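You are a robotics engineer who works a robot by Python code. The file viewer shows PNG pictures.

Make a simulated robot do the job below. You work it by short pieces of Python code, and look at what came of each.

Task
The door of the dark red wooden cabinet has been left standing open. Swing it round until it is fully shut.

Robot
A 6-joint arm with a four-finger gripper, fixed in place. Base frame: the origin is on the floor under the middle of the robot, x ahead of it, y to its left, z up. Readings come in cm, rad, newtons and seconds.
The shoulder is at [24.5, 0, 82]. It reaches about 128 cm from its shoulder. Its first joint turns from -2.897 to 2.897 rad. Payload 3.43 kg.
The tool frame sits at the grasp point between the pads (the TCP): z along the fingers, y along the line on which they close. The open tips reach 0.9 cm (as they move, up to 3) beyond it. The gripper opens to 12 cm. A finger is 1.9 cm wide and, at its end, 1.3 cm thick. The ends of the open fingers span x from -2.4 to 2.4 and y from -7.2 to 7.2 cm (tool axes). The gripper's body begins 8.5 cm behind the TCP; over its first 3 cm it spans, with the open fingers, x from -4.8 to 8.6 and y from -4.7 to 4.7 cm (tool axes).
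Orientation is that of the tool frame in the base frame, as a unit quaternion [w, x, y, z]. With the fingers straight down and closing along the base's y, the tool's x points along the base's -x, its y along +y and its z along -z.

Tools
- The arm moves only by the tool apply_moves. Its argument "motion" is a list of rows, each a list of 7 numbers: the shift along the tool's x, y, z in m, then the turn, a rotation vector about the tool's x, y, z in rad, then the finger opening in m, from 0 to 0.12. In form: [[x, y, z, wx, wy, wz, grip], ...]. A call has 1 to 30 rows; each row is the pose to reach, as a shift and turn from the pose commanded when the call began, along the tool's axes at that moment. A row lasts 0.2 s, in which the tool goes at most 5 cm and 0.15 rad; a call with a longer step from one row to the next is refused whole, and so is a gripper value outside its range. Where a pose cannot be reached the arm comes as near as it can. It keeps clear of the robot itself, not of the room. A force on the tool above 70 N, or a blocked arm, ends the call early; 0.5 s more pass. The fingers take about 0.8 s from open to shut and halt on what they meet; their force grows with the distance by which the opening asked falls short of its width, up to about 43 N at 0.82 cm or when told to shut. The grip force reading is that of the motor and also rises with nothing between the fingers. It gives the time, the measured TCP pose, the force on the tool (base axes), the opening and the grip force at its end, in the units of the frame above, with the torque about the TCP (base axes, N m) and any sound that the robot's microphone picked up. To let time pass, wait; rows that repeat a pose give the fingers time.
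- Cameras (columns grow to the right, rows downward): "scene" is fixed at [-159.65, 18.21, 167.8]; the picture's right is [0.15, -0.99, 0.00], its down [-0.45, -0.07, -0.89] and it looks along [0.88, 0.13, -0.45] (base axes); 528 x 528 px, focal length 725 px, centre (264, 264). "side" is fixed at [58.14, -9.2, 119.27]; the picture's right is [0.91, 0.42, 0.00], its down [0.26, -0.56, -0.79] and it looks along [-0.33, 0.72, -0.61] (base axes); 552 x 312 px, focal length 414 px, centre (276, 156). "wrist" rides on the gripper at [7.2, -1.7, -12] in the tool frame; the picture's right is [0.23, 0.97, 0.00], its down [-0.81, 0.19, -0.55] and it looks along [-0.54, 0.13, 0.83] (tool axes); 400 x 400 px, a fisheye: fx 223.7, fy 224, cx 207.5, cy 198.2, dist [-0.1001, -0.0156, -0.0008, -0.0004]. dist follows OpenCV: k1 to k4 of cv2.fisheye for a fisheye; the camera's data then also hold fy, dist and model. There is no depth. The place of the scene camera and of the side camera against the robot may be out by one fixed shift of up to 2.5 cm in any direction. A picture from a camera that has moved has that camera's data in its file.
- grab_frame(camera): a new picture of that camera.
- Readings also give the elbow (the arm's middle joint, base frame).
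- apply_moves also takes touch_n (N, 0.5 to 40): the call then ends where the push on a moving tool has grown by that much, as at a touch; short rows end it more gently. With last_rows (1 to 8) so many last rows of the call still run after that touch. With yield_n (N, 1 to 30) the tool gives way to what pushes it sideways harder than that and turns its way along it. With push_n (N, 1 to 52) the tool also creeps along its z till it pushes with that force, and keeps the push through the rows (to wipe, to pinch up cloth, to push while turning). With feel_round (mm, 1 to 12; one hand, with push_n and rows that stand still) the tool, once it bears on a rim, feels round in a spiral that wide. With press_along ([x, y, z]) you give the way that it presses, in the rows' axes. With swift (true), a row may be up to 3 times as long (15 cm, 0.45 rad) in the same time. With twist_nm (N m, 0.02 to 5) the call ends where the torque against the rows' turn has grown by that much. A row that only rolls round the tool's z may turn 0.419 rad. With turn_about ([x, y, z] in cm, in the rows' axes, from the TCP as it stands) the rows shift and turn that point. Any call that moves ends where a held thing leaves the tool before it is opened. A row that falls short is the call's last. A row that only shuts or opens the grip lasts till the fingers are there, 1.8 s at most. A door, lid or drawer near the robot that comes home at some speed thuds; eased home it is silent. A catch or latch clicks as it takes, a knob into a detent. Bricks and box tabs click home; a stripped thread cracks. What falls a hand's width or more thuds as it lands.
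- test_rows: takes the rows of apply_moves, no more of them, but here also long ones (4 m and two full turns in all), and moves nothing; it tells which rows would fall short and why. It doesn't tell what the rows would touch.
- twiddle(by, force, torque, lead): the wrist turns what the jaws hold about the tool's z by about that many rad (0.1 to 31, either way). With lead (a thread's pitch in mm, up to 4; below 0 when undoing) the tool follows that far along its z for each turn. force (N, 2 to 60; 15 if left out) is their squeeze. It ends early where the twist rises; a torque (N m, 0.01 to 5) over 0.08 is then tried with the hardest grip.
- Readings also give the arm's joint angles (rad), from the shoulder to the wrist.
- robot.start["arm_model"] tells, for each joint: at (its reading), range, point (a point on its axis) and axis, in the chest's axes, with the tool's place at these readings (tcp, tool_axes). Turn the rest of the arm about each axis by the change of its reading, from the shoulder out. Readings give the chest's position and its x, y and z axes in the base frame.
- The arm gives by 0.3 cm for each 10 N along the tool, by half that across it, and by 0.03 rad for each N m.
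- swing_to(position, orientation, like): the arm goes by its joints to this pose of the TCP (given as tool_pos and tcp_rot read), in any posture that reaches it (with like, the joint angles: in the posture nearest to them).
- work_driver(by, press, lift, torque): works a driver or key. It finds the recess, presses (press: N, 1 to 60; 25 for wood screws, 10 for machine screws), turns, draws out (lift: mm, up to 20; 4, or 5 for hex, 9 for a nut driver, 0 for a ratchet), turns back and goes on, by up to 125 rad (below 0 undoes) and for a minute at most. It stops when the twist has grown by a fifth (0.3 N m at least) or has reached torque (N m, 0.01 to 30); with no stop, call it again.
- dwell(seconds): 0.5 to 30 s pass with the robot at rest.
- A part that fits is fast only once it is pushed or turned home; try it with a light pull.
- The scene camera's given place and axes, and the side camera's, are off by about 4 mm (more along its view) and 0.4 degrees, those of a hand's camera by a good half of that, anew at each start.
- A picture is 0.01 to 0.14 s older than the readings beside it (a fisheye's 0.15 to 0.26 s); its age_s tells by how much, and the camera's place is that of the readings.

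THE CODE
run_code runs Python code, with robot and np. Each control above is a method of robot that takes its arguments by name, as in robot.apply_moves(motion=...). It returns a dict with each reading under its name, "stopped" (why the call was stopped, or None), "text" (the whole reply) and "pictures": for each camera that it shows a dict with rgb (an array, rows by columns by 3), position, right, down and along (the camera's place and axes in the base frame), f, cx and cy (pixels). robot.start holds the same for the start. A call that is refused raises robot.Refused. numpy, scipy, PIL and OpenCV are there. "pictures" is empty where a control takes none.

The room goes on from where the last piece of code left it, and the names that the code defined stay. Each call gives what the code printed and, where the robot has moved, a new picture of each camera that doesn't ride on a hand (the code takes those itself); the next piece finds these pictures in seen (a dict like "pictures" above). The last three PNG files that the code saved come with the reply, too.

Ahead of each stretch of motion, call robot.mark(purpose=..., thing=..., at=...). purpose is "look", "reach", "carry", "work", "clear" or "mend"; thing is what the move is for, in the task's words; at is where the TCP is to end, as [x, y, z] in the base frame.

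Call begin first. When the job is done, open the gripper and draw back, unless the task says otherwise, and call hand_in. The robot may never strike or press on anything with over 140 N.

Request:
begin()

```text
The code runs in /workdir/runs/start0.
time_s: 0.0
tool_pos: [-4.25, 52.95, 78.69]
tcp_rot: [0.001, 0.001, 1.0, 0.001]
force: [0.6, -0.6, 0.1]
wrist_torque: [-0.03, -0.03, 0.01]
grip_width: 11.97
grip_force: 0.0
joint angles: [-2.089, 0.316, 0.0, 2.213, -0.012, 1.574, 2.091]
elbow: [16.98, 13.48, 129.55]
chest position: [25.54, 0.03, 81.67]
chest axes: [[0.9999, -0.0002, -0.0131], [0.0002, 1.0, -0.0001], [0.0131, 0.0001, 0.9999]]
at 0 s; pictures: scene, side
```

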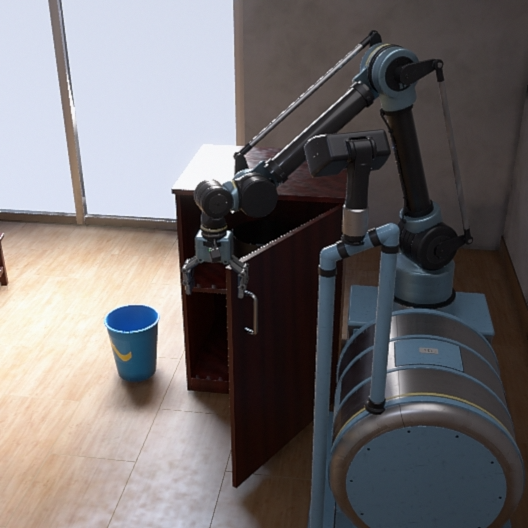

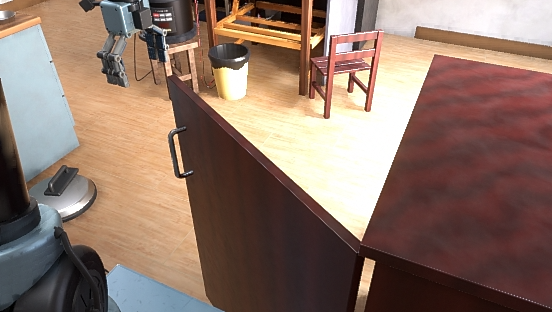

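```python
from PIL import Image
print(robot.start.keys())
print(robot.start['arm_model'])
P={}
for c in ['scene','side','wrist']:
    r=robot.grab_frame(camera=c)
    p=r['pictures'][c]; P[c]=p
    print(c,{k:v for k,v in p.items() if k!='rgb'})
    im=Image.fromarray(p['rgb']); im.resize((im.width*2,im.height*2),Image.LANCZOS).save(c+'.png')
```

```text
dict_keys(['stopped', 'text', 'time_s', 'tool_pos', 'tcp_rot', 'force', 'wrist_torque', 'grip_width', 'grip_force', 'joint angles', 'elbow', 'chest position', 'chest axes', 'pictures', 'arm_model'])
{'at': [-2.08933, 0.31573, 0.0, 2.21255, -0.01204, 1.57464, 2.09021], 'range': [[-2.86234, 2.86234], [-0.90757, 1.46608], [0.0, 0.0], [0.48869, 2.9147], [-2.86234, 2.86234], [-2.00713, 2.00713], [-3.00197, 3.00197]], 'point': [[-0.87, 0.0, -15.66], [-1.08, -0.01, 0.34], [-3.57, 4.02, 14.52], [-9.37, 13.42, 47.59], [-26.56, 44.16, 20.92], [-31.51, 52.85, 20.86], [-31.35, 52.87, 14.36]], 'axis': [[0.0131, 0.0001, -0.9999], [0.0, 0.0, 0.0], [0.0, 0.0, 0.0], [0.0, 0.0, 0.0], [-0.4956, 0.8685, -0.0065], [-0.8682, -0.4956, -0.0234], [0.0255, 0.0027, -0.9997]], 'slides': [False, False, False, False, False, False, False], 'tcp': [-30.89, 52.91, -3.44], 'tool_axes': [[-0.9997, 0.0008, -0.0255], [0.0007, 1.0, 0.0027], [0.0255, 0.0027, -0.9997]]}
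scene {'position': array([-159.65,   18.21,  167.8 ]), 'right': array([ 0.146 , -0.9893,  0.    ]), 'down': array([-0.4481, -0.0661, -0.8915]), 'along': array([ 0.882 ,  0.1302, -0.453 ]), 'f': 725.3, 'cx': 264.0, 'cy': 264.0, 'age_s': 0.046}
side {'position': array([ 58.14,  -9.2 , 119.27]), 'right': array([0.9072, 0.4206, 0.    ]), 'down': array([ 0.2576, -0.5555, -0.7906]), 'along': array([-0.3326,  0.7172, -0.6123]), 'f': 413.6, 'cx': 276.0, 'cy': 156.0, 'age_s': 0.045}
wrist {'position': array([-11.5 ,  51.16,  90.64]), 'right': array([-0.23  ,  0.9732,  0.0031]), 'down': array([0.8106, 0.1898, 0.554 ]), 'along': array([ 0.5385,  0.13  , -0.8325]), 'f': 223.7, 'cx': 207.5, 'cy': 198.2, 'fy': 224.0, 'dist': array([-0.1001, -0.0156, -0.0008, -0.0004]), 'model': 'fisheye', 'age_s': 0.185}
at 0 s; pictures: scene.png, side.png, wrist.png
```

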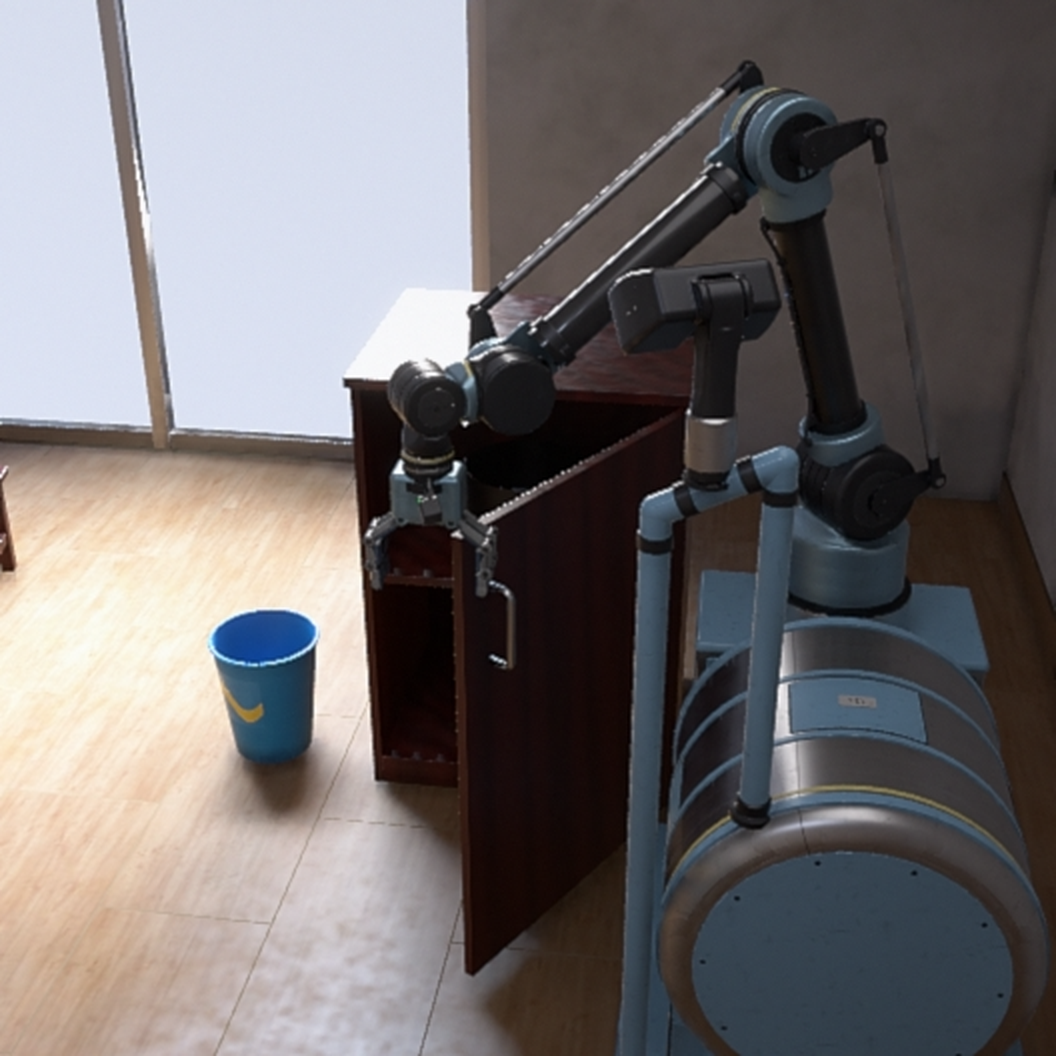

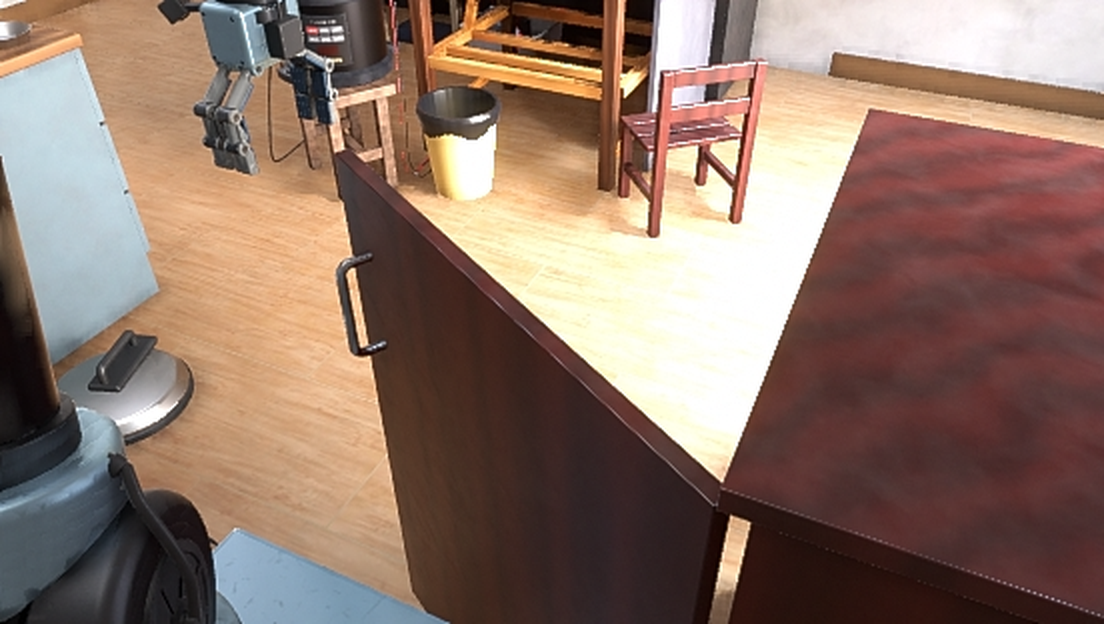

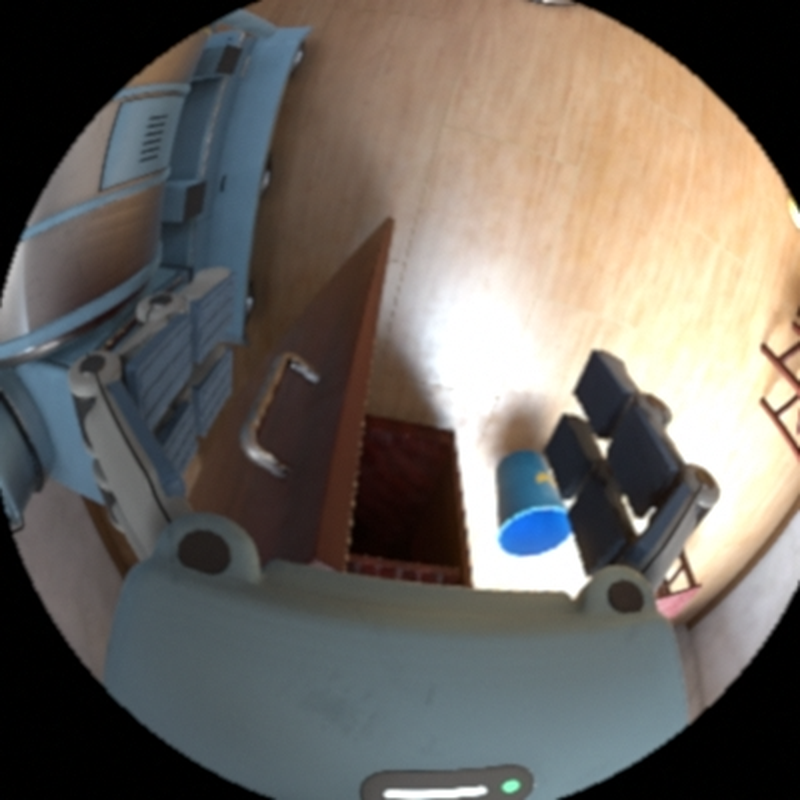

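```python
import cv2
from PIL import ImageDraw
def crop(p,box,s,name,g=0.55,grid=20):
    a=(255*(p['rgb']/255.)**g).astype(np.uint8)
    im=Image.fromarray(a).crop(box); im=im.resize((im.width*s,im.height*s),Image.BICUBIC)
    d=ImageDraw.Draw(im)
    for u in range((box[0]//grid+1)*grid,box[2],grid):
        d.line([((u-box[0])*s,0),((u-box[0])*s,8)],fill='lime'); d.text(((u-box[0])*s+2,8),str(u),fill='lime')
    for v in range((box[1]//grid+1)*grid,box[3],grid):
        d.line([(0,(v-box[1])*s),(8,(v-box[1])*s)],fill='lime'); d.text((10,(v-box[1])*s),str(v),fill='lime')
    im.save(name)
crop(P['scene'],(160,130,370,350),5,'a.png',0.5)
crop(P['scene'],(160,290,370,500),5,'b.png',0.5)
crop(P['side'],(140,40,460,312),4,'c.png',0.6)
```

```text
at 0 s; pictures: a.png, b.png, c.png
```

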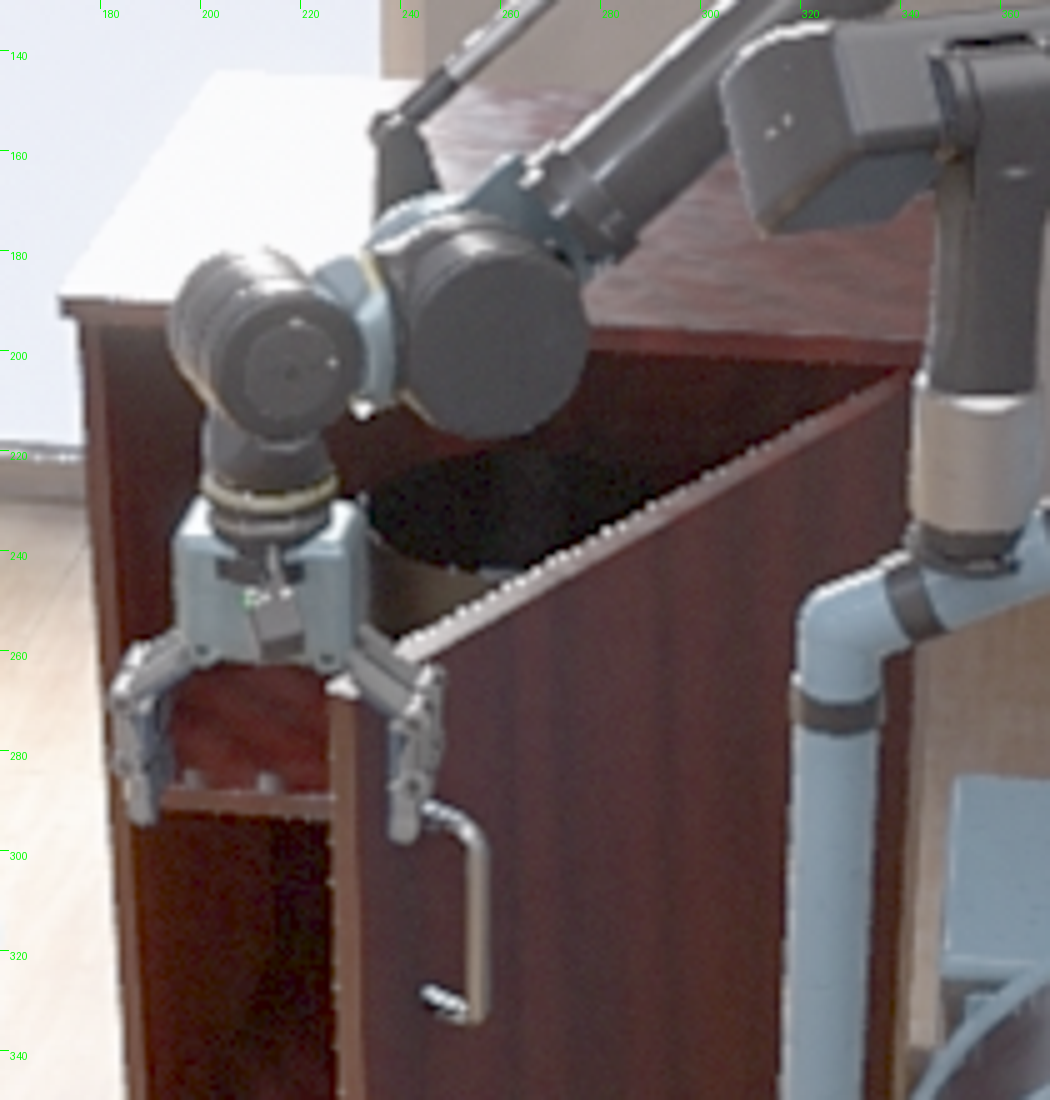

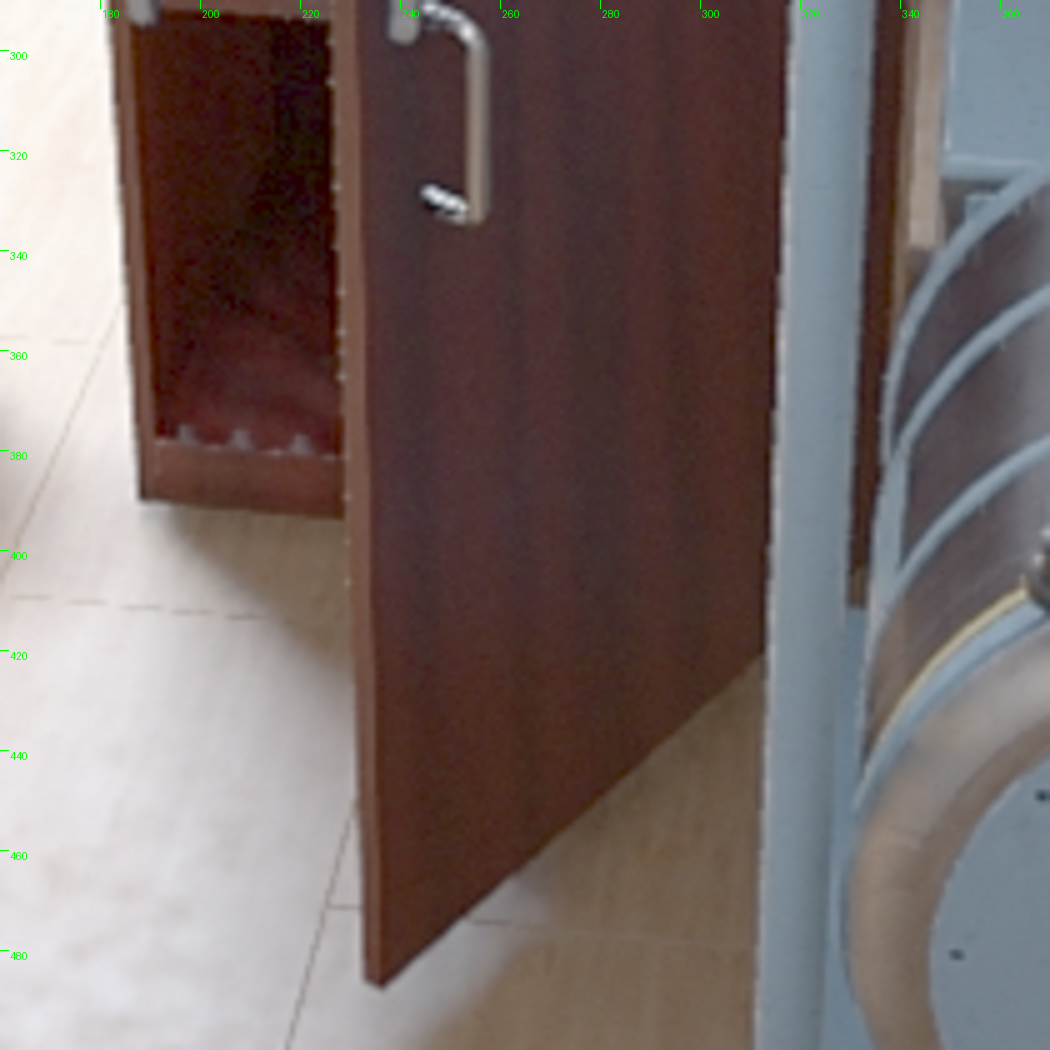

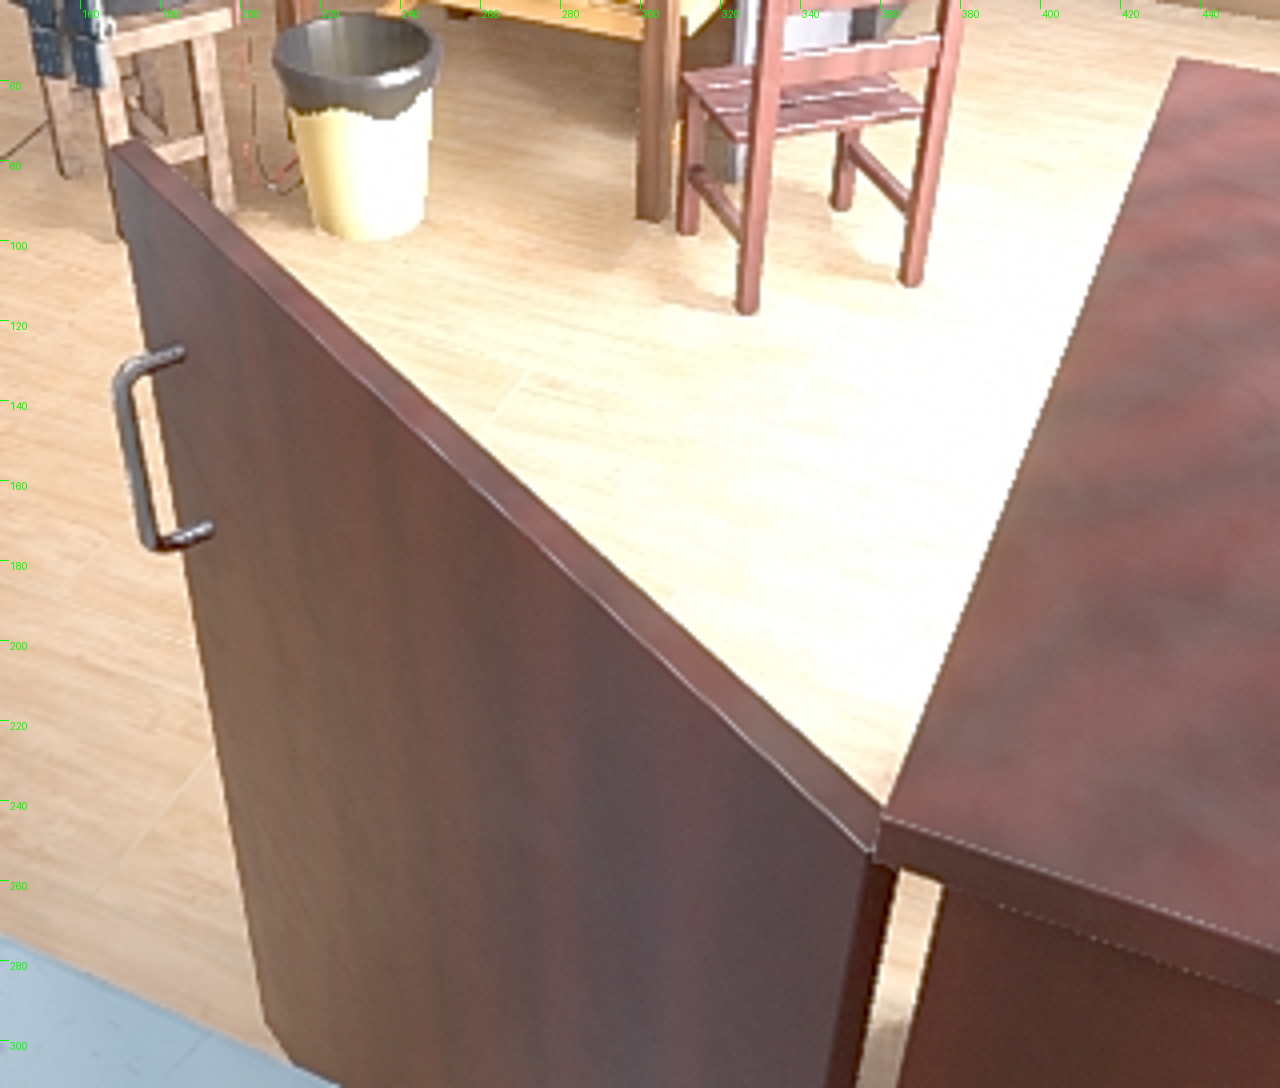

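```python
def ray(p,uv):
    u,v=uv
    if p.get('model')=='fisheye':
        K=np.array([[p['f'],0,p['cx']],[0,p['fy'],p['cy']],[0,0,1.]])
        xd=np.array([(u-p['cx'])/p['f'],(v-p['cy'])/p['fy']]); td=np.linalg.norm(xd)
        th=np.linspace(0,1.5,3000);k=p['dist']
        t=np.interp(td,th*(1+k[0]*th**2+k[1]*th**4+k[2]*th**6+k[3]*th**8),th)
        c=np.r_[xd/td*np.sin(t),np.cos(t)]
    else: c=np.array([(u-p['cx'])/p['f'],(v-p['cy'])/p['f'],1])
    d=c[0]*p['right']+c[1]*p['down']+c[2]*p['along']
    return np.array(p['position'],float),d/np.linalg.norm(d)
def proj(p,X):
    d=np.array(X,float)-p['position']; c=np.array([d@p['right'],d@p['down'],d@p['along']])
    if p.get('model')=='fisheye':
        r=np.hypot(c[0],c[1]);th=np.arctan2(r,c[2]);k=p['dist']
        td=th*(1+k[0]*th**2+k[1]*th**4+k[2]*th**6+k[3]*th**8)
        return np.array([p['cx']+p['f']*td*c[0]/r,p['cy']+p['fy']*td*c[1]/r])
    return np.array([p['cx']+p['f']*c[0]/c[2],p['cy']+p['f']*c[1]/c[2]])
def tri(*rs):
    A=np.zeros((3,3));b=np.zeros(3)
    for o,d in rs:
        M=np.eye(3)-np.outer(d,d);A+=M;b+=M@o
    X=np.linalg.solve(A,b)
    return X.round(2),[round(float(np.linalg.norm(np.cross(X-o,d))),2) for o,d in rs]
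def onz(p,uv,z):
    o,d=ray(p,uv);return (o+d*(z-o[2])/d[2]).round(2)
S,D,W=P['scene'],P['side'],P['wrist']
a=lambda x,y:(160+x/5,130+y/5); b=lambda x,y:(160+x/5,290+y/5); c=lambda x,y:(140+x/4,40+y/4)
print('door top outer free',tri(ray(S,a(357,697)),ray(D,c(110,152))))
print('door top inner free',tri(ray(S,a(328,690)),ray(D,c(138,139))))
print('cab top far',tri(ray(S,a(58,297)),ray(D,c(1178,58))))
print('handle up',tri(ray(S,a(425,808)),ray(D,c(183,352))),tri(ray(S,a(425,808)),ray(D,c(183,352)),ray(W,(142,235.5))))
print('handle low',tri(ray(S,a(425,992)),ray(D,c(212,527))),tri(ray(S,a(425,992)),ray(D,c(212,527)),ray(W,(159,190))))
print('door bottom free',tri(ray(S,b(381,990)),ray(W,(194.5,108))))
print('cab foot',onz(S,b(140,499),0))
for z in (77,78,79,80):
    print(z,'hinge outer',onz(D,c(868,852),z),'free',onz(D,c(110,152),z),'top near',onz(D,c(882,817),z+2),'far',onz(D,c(1178,58),z+2),'side',onz(D,c(1280,950),z+2))
    print('   scene free',onz(S,a(357,697),z),onz(S,a(905,378),z),onz(S,a(58,297),z+2),onz(S,a(920,342),z+2))
for p in (S,D): print([proj(p,np.array(robot.start['tool_pos'])+[0,s*6.6,-0.9]).round(1) for s in (-1,1)])
```

```text
door top outer free (array([ 5.89, 51.1 , 80.33]), [0.27, 0.27])
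door top inner free (array([ 6.41, 52.77, 80.38]), [0.24, 0.24])
cab top far (array([53.96, 79.93, 82.74]), [0.2, 0.2])
handle up (array([10.82, 48.39, 71.15]), [0.33, 0.33]) (array([10.13, 48.09, 70.85]), [0.94, 0.52, 1.25])
handle low (array([10.89, 48.47, 59.26]), [0.4, 0.4]) (array([10.23, 48.25, 59.07]), [0.9, 0.49, 1.05])
door bottom free (array([ 4.11, 50.52,  6.33]), [0.45, 0.45])
cab foot [58.23 79.63  0.  ]
77 hinge outer [53.13 26.26 77.  ] free [ 1.64 55.74 77.  ] top near [53.38 26.1  79.  ] far [53.5  88.49 79.  ] side [65.13 26.14 79.  ]
   scene free [12.63 52.62 77.  ] [62.71 25.47 77.  ] [63.88 82.86 79.  ] [64.19 24.66 79.  ]
78 hinge outer [53.25 25.43 78.  ] free [ 2.97 54.2  78.  ] top near [53.5  25.22 80.  ] far [53.62 86.06 80.  ] side [64.96 25.26 80.  ]
   scene free [10.73 52.24 78.  ] [60.26 25.39 78.  ] [61.36 82.13 80.  ] [61.67 24.59 80.  ]
79 hinge outer [53.37 24.59 79.  ] free [ 4.31 52.67 79.  ] top near [53.62 24.35 81.  ] far [53.73 83.64 81.  ] side [64.79 24.38 81.  ]
   scene free [ 8.84 51.86 79.  ] [57.82 25.31 79.  ] [58.85 81.4  81.  ] [59.15 24.52 81.  ]
80 hinge outer [53.49 23.75 80.  ] free [ 5.65 51.13 80.  ] top near [53.74 23.47 82.  ] far [53.85 81.21 82.  ] side [64.61 23.51 82.  ]
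   scene free [ 6.94 51.48 80.  ] [55.37 25.23 80.  ] [56.33 80.67 82.  ] [56.63 24.44 82.  ]
[array([243.4, 299. ]), array([191.9, 295.2])]
[array([116.1,  88. ]), array([156.,  63.])]
at 0 s; pictures: none, as the robot has not moved
```

```python
from scipy.spatial.transform import Rotation as R
def Rq(q): return R.from_quat([q[1],q[2],q[3],q[0]])
p0=np.array(robot.start['tool_pos']);R0=Rq(robot.start['tcp_rot'])
def over(p,box,s,name,pts,g=0.7):
    a_=(255*(p['rgb']/255.)**g).astype(np.uint8)
    im=Image.fromarray(a_).crop(box); im=im.resize((im.width*s,im.height*s),Image.BICUBIC)
    d=ImageDraw.Draw(im)
    for X in pts:
        u,v=(proj(p,X)-box[:2])*s; d.ellipse([u-3,v-3,u+3,v+3],fill='lime')
    im.save(name)
pts=[p0+R0.apply([x,y,0.9]) for x in(-2.4,2.4) for y in(-7.2,-6,6,7.2)]
over(S,(170,220,270,320),8,'a.png',pts); over(D,(80,0,200,100),8,'b.png',pts); over(W,(0,0,400,400),2,'c.png',pts)
H=np.array([53.8,23.5])
def Rt(yaw,tilt): return R.from_euler('z',yaw,degrees=True)*R.from_euler('y',180-tilt,degrees=True)
def pose(th,r,off,z,tilt=25):
    t=np.radians(th); d=np.array([-np.sin(t),np.cos(t)]); n=np.array([-np.cos(t),-np.sin(t)])
    return np.r_[H+r*d+off*n,z],Rt(th,tilt)
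def rows(ps,pc,Rc):
    return [list(Rc.inv().apply(p-pc)/100)+list((Rc.inv()*Rr).as_rotvec())+[g] for p,Rr,g in ps]
ps=[(*pose(60,45,7,78),0)]+[(*pose(t,45,3.4,78),0) for t in range(60,-5,-5)]
print(ps[0][0],ps[-1][0])
print(robot.test_rows(motion=rows(ps,p0,R0))['text'])
```

```text
[11.32885683 39.93782217 78.        ] [50.4 68.5 78. ]
every row is in reach
at 0 s; pictures: scene, side, a.png, b.png, c.png
```

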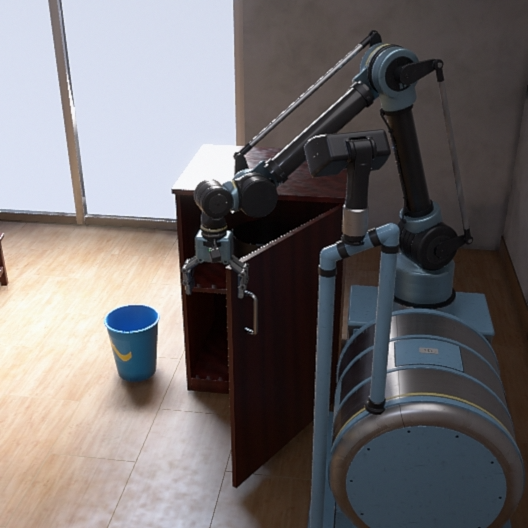

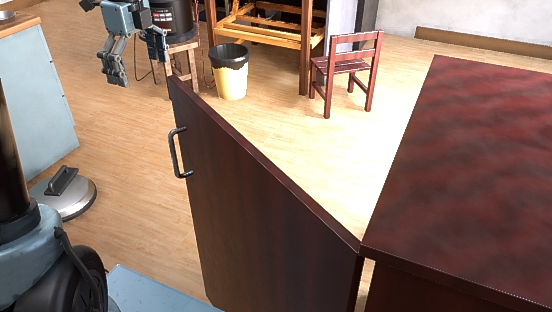

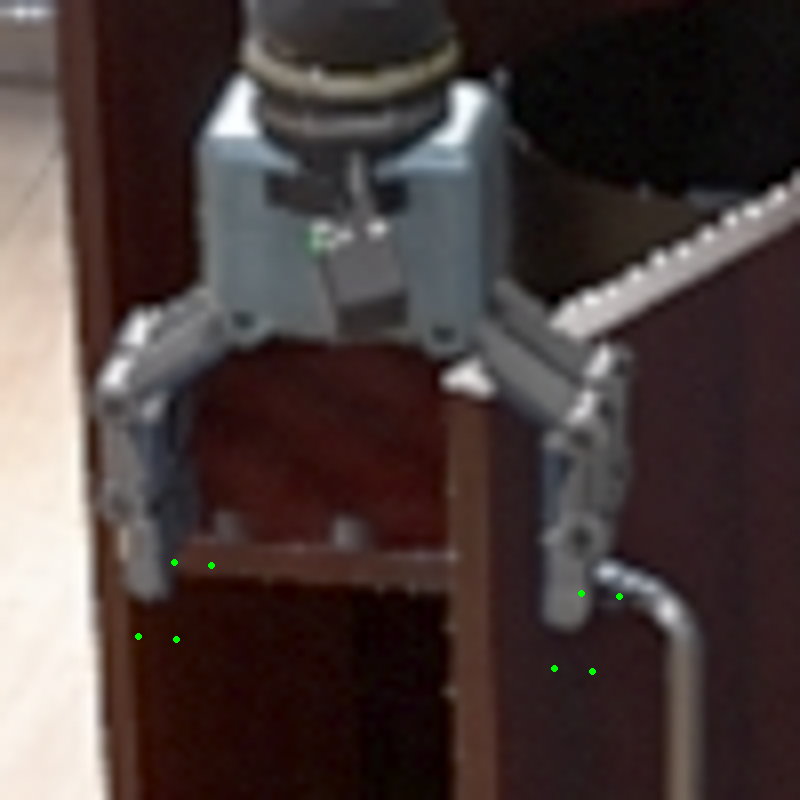

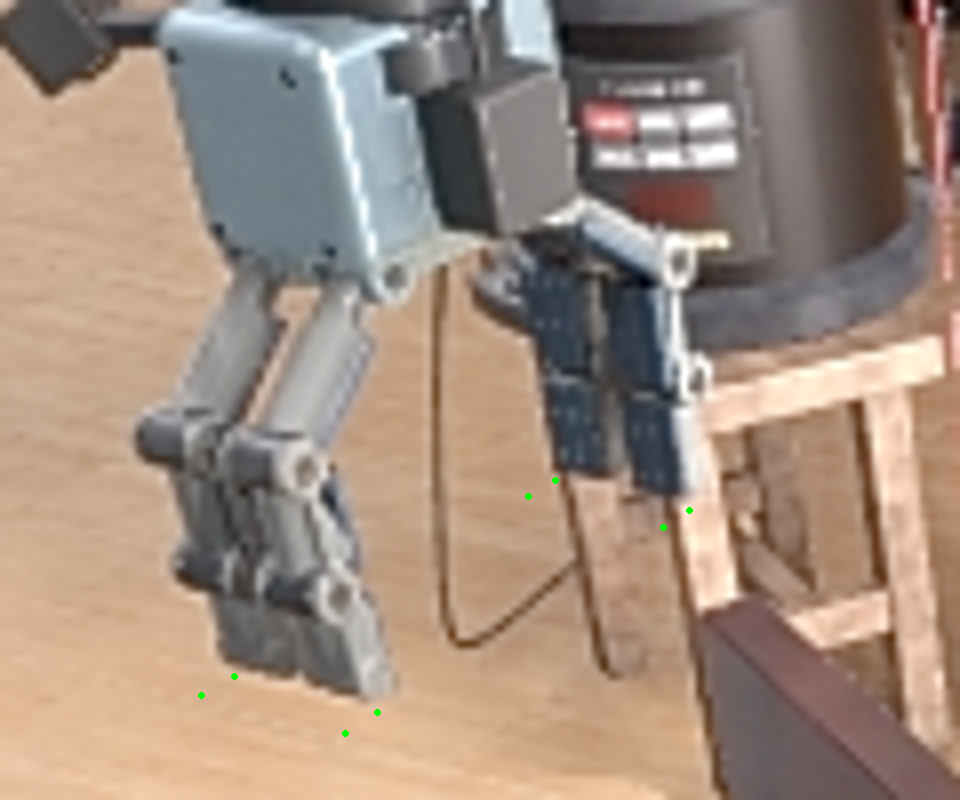

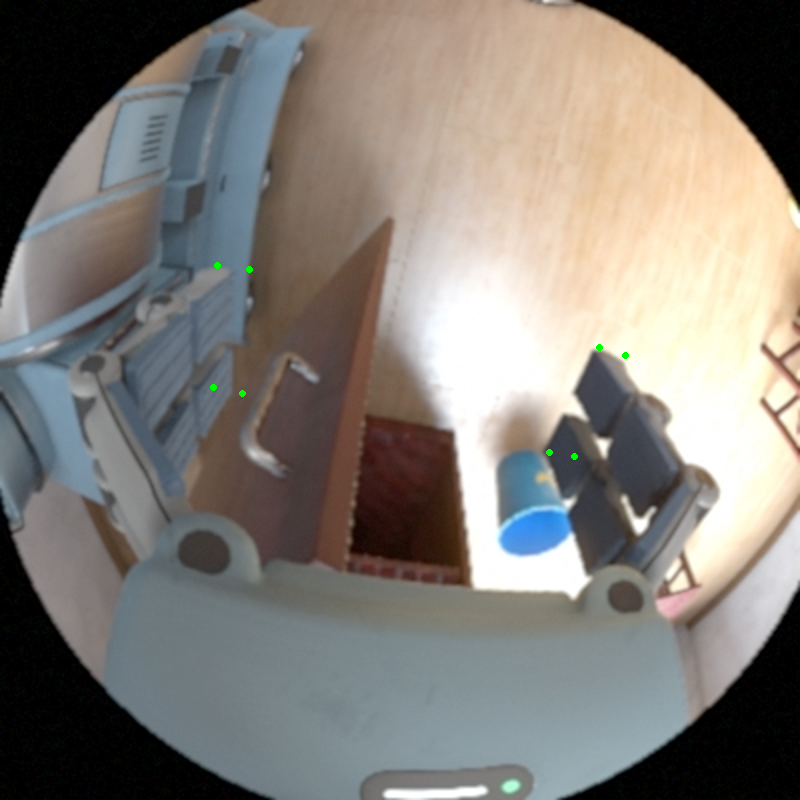

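```python
X=p0+[0,0,-0.9]
Xo,e=tri(ray(S,proj(S,X)+np.array([-8,-37])/8),ray(D,proj(D,X)+np.array([22,-32])/8))
sh=Xo-X;print('shift',sh,e)
def fix(p):
    q=dict(p);q['position']=np.array(p['position'])-sh;return q
S2,D2=fix(S),fix(D)
F=tri(ray(S2,a(357,697)),ray(D2,c(110,152)))[0];print('free',F)
print('handle up',tri(ray(S2,a(425,808)),ray(D2,c(183,352)),ray(W,(142,235.5))))
print('handle low',tri(ray(S2,a(425,992)),ray(D2,c(212,527)),ray(W,(159,190))))
print('door bottom free',tri(ray(S2,b(381,990)),ray(W,(194.5,108))))
T=tri(ray(S2,a(58,297)),ray(D2,c(1178,58)))[0];print('top far',T)
print('hinge outer',onz(D2,c(868,852),F[2]),'top near',onz(D2,c(882,817),T[2]),onz(D2,c(1178,58),T[2]))
print('foot',onz(S2,b(140,499),0))
```

```text
shift [0.67 0.38 0.93] [0.0, 0.0]
free [ 5.22 50.72 79.4 ]
handle up (array([ 9.91, 47.77, 70.17]), [0.6, 0.23, 0.58])
handle low (array([10.01, 47.94, 58.31]), [0.59, 0.29, 0.41])
door bottom free (array([ 4.5 , 50.43,  4.33]), [0.38, 0.38])
top far [53.29 79.55 81.81]
hinge outer [52.86 23.09 79.4 ] top near [53.15 22.44 81.81] [53.26 79.04 81.81]
foot [56.35 78.91  0.  ]
at 0 s; pictures: none, as the robot has not moved
```

```python
H=np.array([52.86,23.09]); Z=77.3; RR=44
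from scipy.spatial.transform import Slerp
pe,Re=pose(60,RR,5.2,Z)
c1=pose(60,58,8.5,78.4)[0]; c2=pose(60,RR+1,10,Z)[0]
sl=Slerp([0,1],R.concatenate([R0,Re]))
N=12; ps=[]
for i in range(1,N+1):
    u=i/N; s=0.25*u+0.75*(3*u*u-2*u**3)
    p=(1-s)**3*p0+3*(1-s)**2*s*c1+3*(1-s)*s*s*c2+s**3*pe
    ps.append((p,sl(s),0.0))
t=np.radians(60); dd=np.array([-np.sin(t),np.cos(t)]); nn=np.array([-np.cos(t),-np.sin(t)])
cl=[]
for p,Rr,g in ps:
    q=np.array([p+Rr.apply([x,y,z]) for x in(-2.4,2.4) for y in(-8,0,8) for z in (-2,3)])[:,:2]-H
    cl.append(np.hypot(np.maximum(q@dd-55,0),np.maximum(np.abs(q@nn+0.9)-0.9,0)).min())
print(np.round(cl,1))
m=rows(ps,p0,R0); tx=robot.test_rows(motion=m)['text'];print(tx)
if min(cl)>1.5 and 'every row' in tx:
    robot.mark(purpose='reach',thing='door of the dark red wooden cabinet',at=[float(v) for v in pe])
    r=robot.apply_moves(motion=m);print(r['text']); pc,Rc=pe,Re
    W=robot.grab_frame(camera='wrist')['pictures']['wrist']; crop(W,(0,0,400,400),2,'a.png',0.7,50)
    S3=fix(robot.grab_frame(camera='scene')['pictures']['scene']); crop(S3,(160,130,370,350),5,'b.png',0.45)
    D3=fix(robot.grab_frame(camera='side')['pictures']['side']); over(D3,(90,30,290,200),5,'c.png',[pc+Rc.apply([x,y,3]) for x in(-2.4,2.4) for y in(-1.3,1.3)])
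```

```text
[6.9 6.  5.  4.6 4.9 3.  2.1 2.4 2.4 2.3 2.  1.8]
every row is in reach
time_s: 3.4
tool_pos: [11.84, 40.63, 77.29]
tcp_rot: [0.187, -0.488, 0.845, 0.111]
force: [-1.0, -0.5, 0.0]
wrist_torque: [0.0, 0.0, -0.01]
grip_width: 0.0
grip_force: 31.8
joint angles: [-2.11, -0.065, 0.0, 2.391, -0.394, 1.365, 1.101]
elbow: [25.97, -2.55, 131.72]
joints allow a turn about the tool's z of: [1.92, -4.014]
chest position: [25.55, 0.03, 81.67]
chest axes: [[0.9999, -0.0002, -0.0132], [0.0002, 1.0, 0.0], [0.0132, 0.0, 0.9999]]
at 3 s; pictures: scene, side, a.png, b.png, c.png
```

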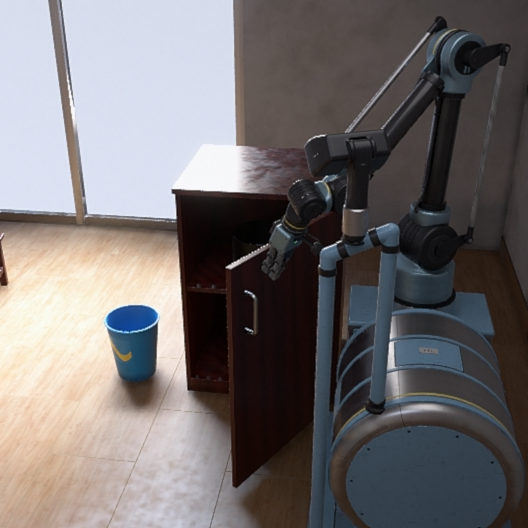

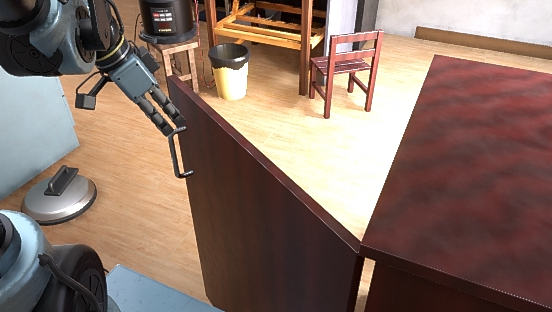

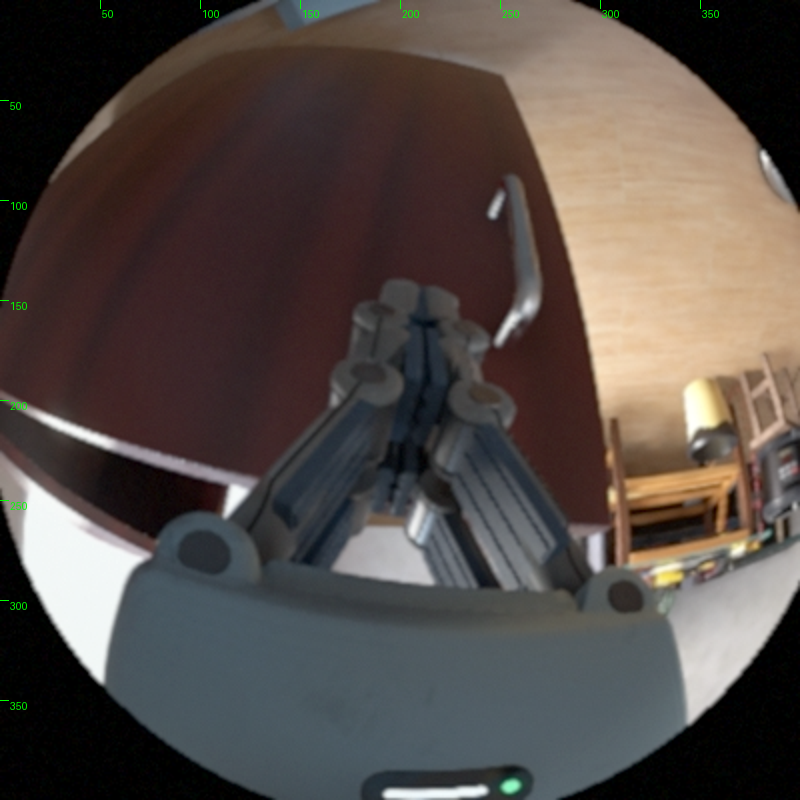

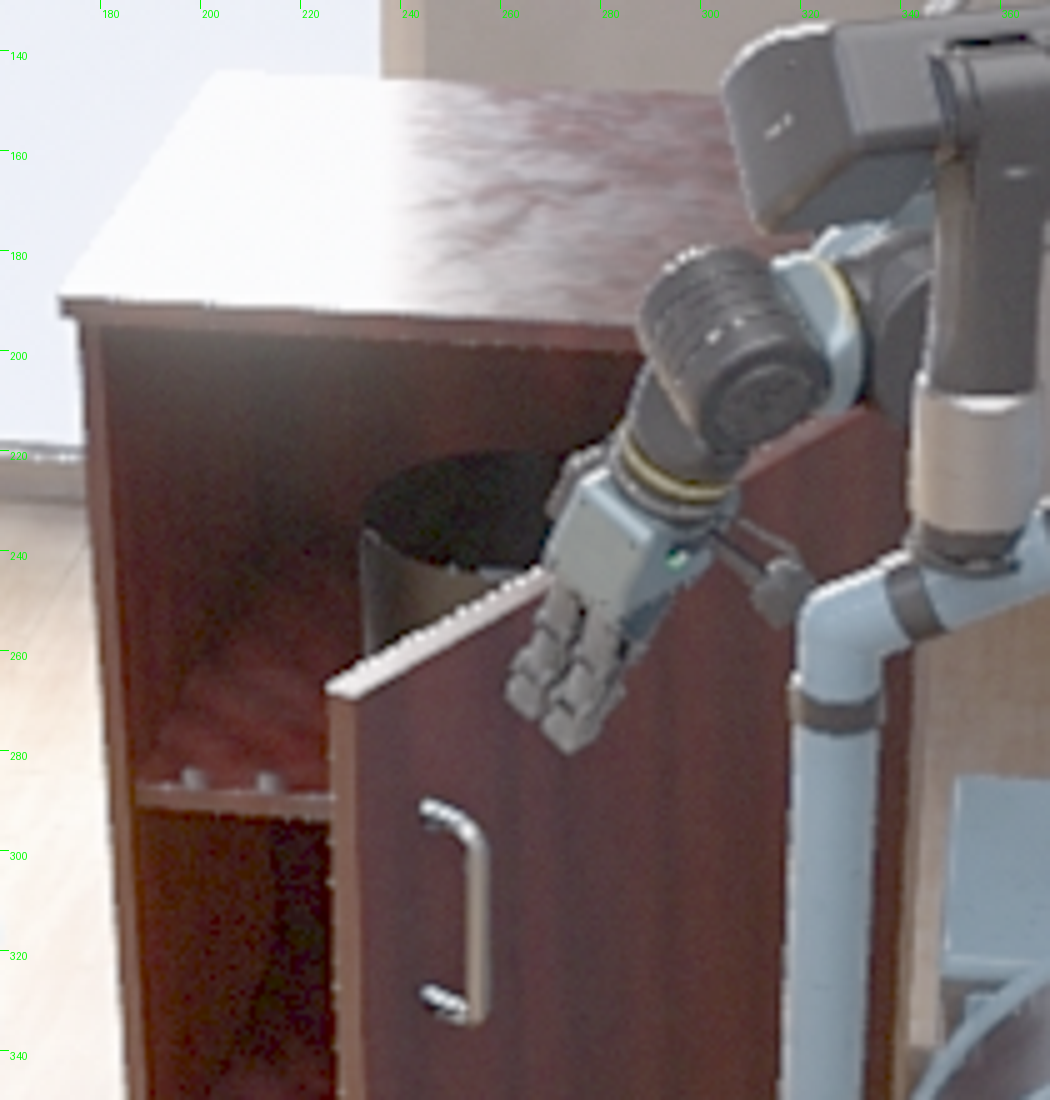

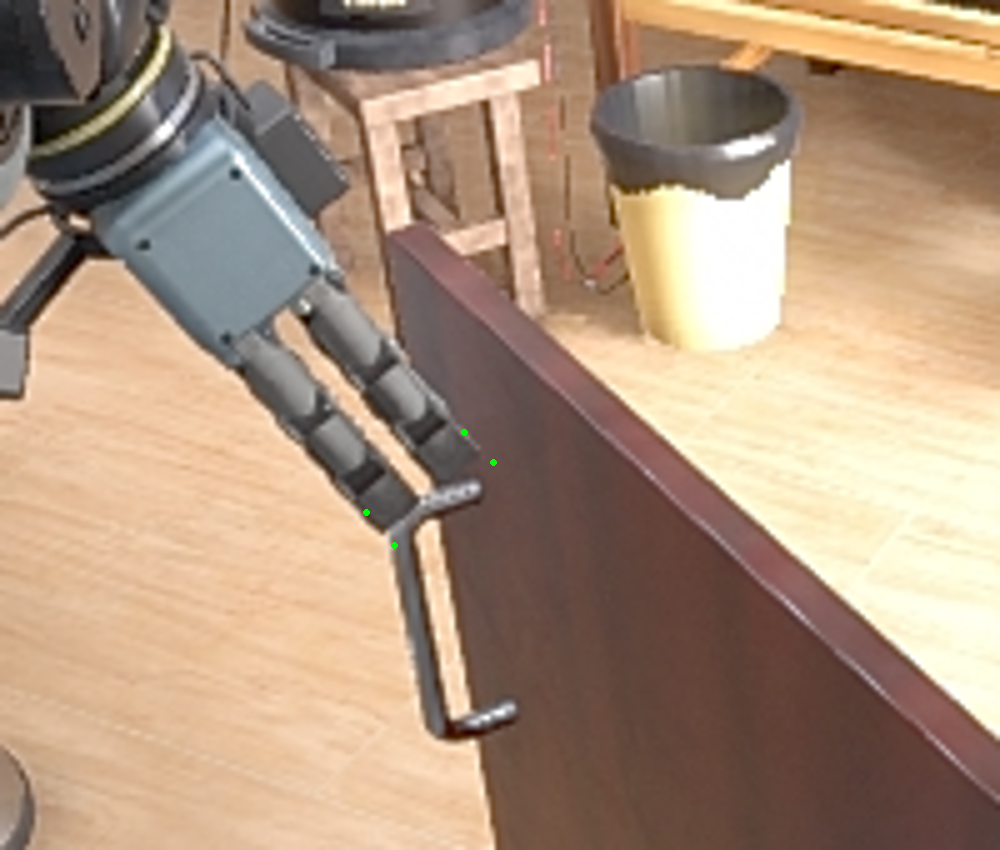

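```python
N=26; ps=[]
for i in range(1,N+1):
    u=i/N; s=0.1*u+0.9*(3*u*u-2*u**3)
    off=3.4+1.8*max(0,1-i/6)**1.5
    ps.append((*pose(60-53*s,RR,off,Z),0.0))
m=rows(ps,pc,Rc); tx=robot.test_rows(motion=m)['text'];print(tx)
if 'every row' in tx:
    robot.mark(purpose='work',thing='door of the dark red wooden cabinet',at=[float(v) for v in ps[-1][0]])
    r=robot.apply_moves(motion=m);print(r['text']); pc,Rc=ps[-1][:2]; print(pc)
    W=robot.grab_frame(camera='wrist')['pictures']['wrist']; crop(W,(0,0,400,400),2,'a.png',0.7,50)
    D3=fix(robot.grab_frame(camera='side')['pictures']['side']); crop(D3,(260,0,500,312),4,'c.png',0.7)
```

```text
every row is in reach
time_s: 9.0
tool_pos: [43.75, 66.26, 77.14]
tcp_rot: [0.214, -0.059, 0.975, 0.013]
force: [-0.3, 0.5, 0.3]
wrist_torque: [-0.01, 0.03, 0.0]
grip_width: 0.0
grip_force: 32.4
joint angles: [-1.45, 0.435, 0.0, 2.243, -0.433, 1.468, 1.349]
elbow: [27.14, 20.85, 127.36]
joints allow a turn about the tool's z of: [1.571, -4.189]
chest position: [25.55, 0.04, 81.67]
chest axes: [[0.9999, -0.0001, -0.0132], [0.0001, 1.0, -0.0001], [0.0132, 0.0001, 0.9999]]
[44.12309197 66.3476749  77.3       ]
at 9 s; pictures: scene, side, a.png, c.png
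```

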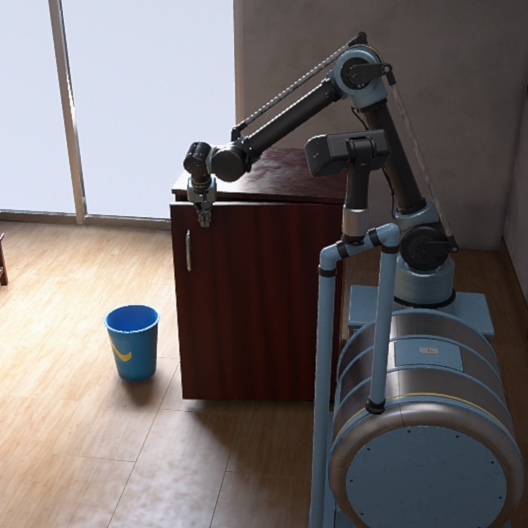

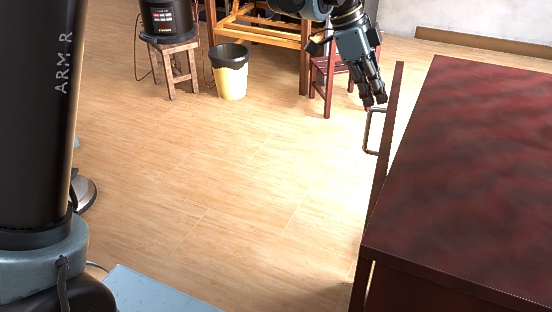

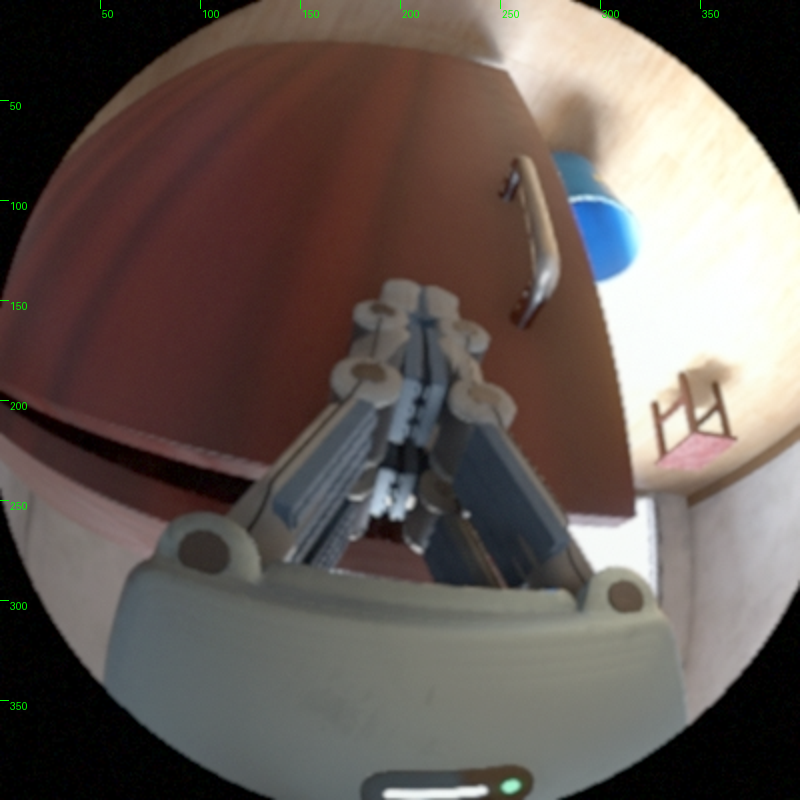

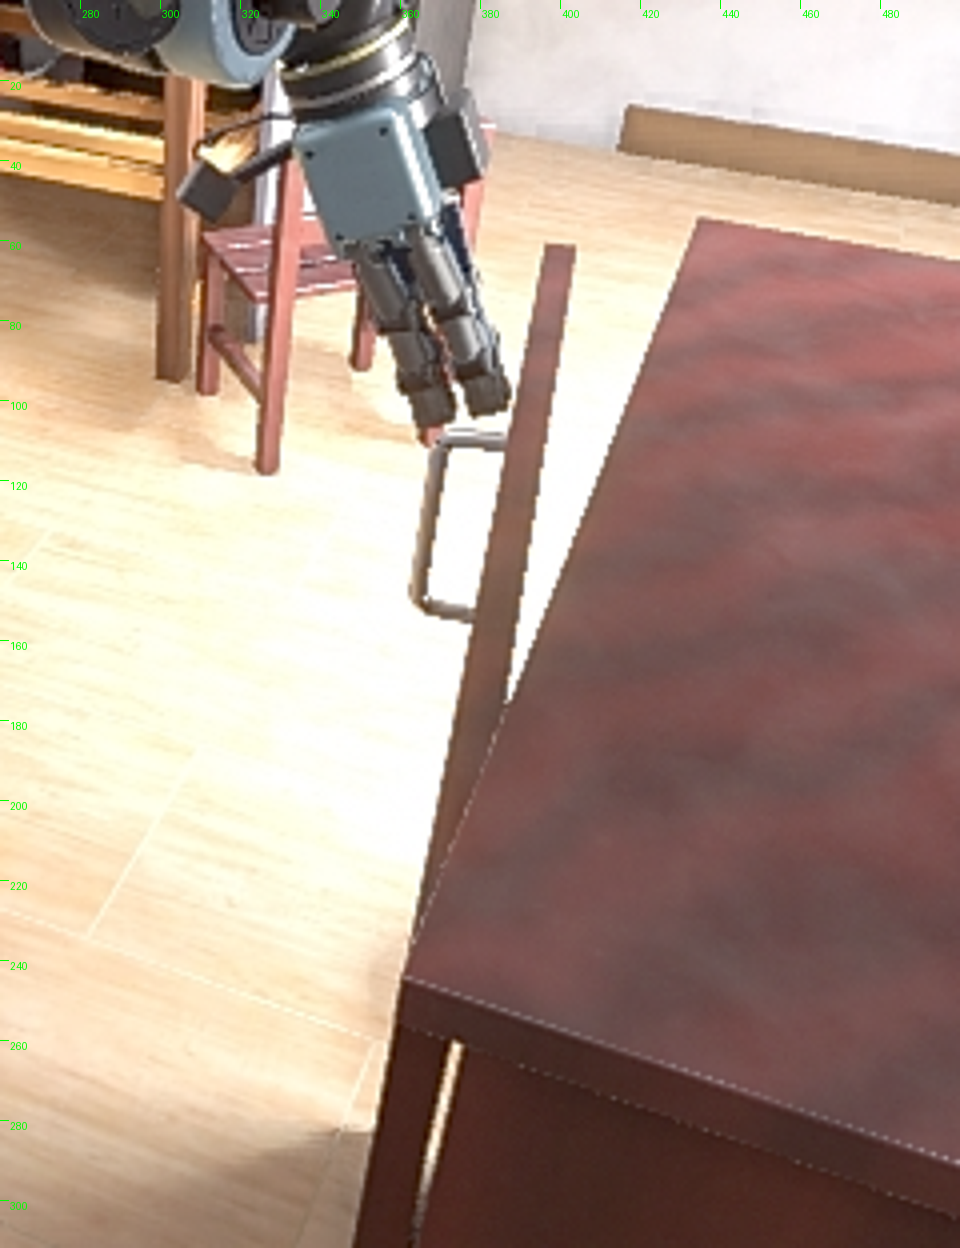

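```python
print(onz(D3,(260+545/4,244/4),79.4),onz(D3,(260+576/4,245/4),79.4),onz(D3,(260+420/4,900/4),79.4))
ths=list(np.linspace(7,1,11)[1:])+list(np.arange(0.7,-2.2,-0.25))
ps=[(*pose(t,RR,3.4,Z),0.0) for t in ths]
robot.mark(purpose='work',thing='door of the dark red wooden cabinet',at=[50.0,67.1,Z])
r=robot.apply_moves(motion=rows(ps,pc,Rc),touch_n=8);print(r['text'])
W=robot.grab_frame(camera='wrist')['pictures']['wrist']; crop(W,(0,0,400,400),2,'a.png',0.7,50)
S3=fix(robot.grab_frame(camera='scene')['pictures']['scene']); crop(S3,(140,130,370,410),4,'b.png',0.5)
D3=fix(robot.grab_frame(camera='side')['pictures']['side']); crop(D3,(260,0,500,312),4,'c.png',0.6)
```

```text
[45.9  77.85 79.4 ] [47.46 78.44 79.4 ] [52.53 27.83 79.4 ]
time_s: 13.5
tool_pos: [49.79, 67.17, 77.19]
tcp_rot: [0.214, 0.008, 0.977, 0.001]
force: [-2.5, -0.9, 1.0]
wrist_torque: [-0.02, -0.01, 0.01]
grip_width: 0.0
grip_force: 31.8
joint angles: [-1.368, 0.482, 0.0, 2.206, -0.435, 1.487, 1.403]
elbow: [29.27, 22.47, 126.42]
joints allow a turn about the tool's z of: [1.571, -4.363]
chest position: [25.55, 0.03, 81.67]
chest axes: [[0.9999, -0.0001, -0.0132], [0.0001, 1.0, -0.0001], [0.0132, 0.0001, 0.9999]]
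heard: click
stopped in row 20: the force on the tool changed by as much as was asked; the commanded pose now lies on the row's line, as far along as the tool got
at 13 s; pictures: scene, side, a.png, b.png, c.png
```

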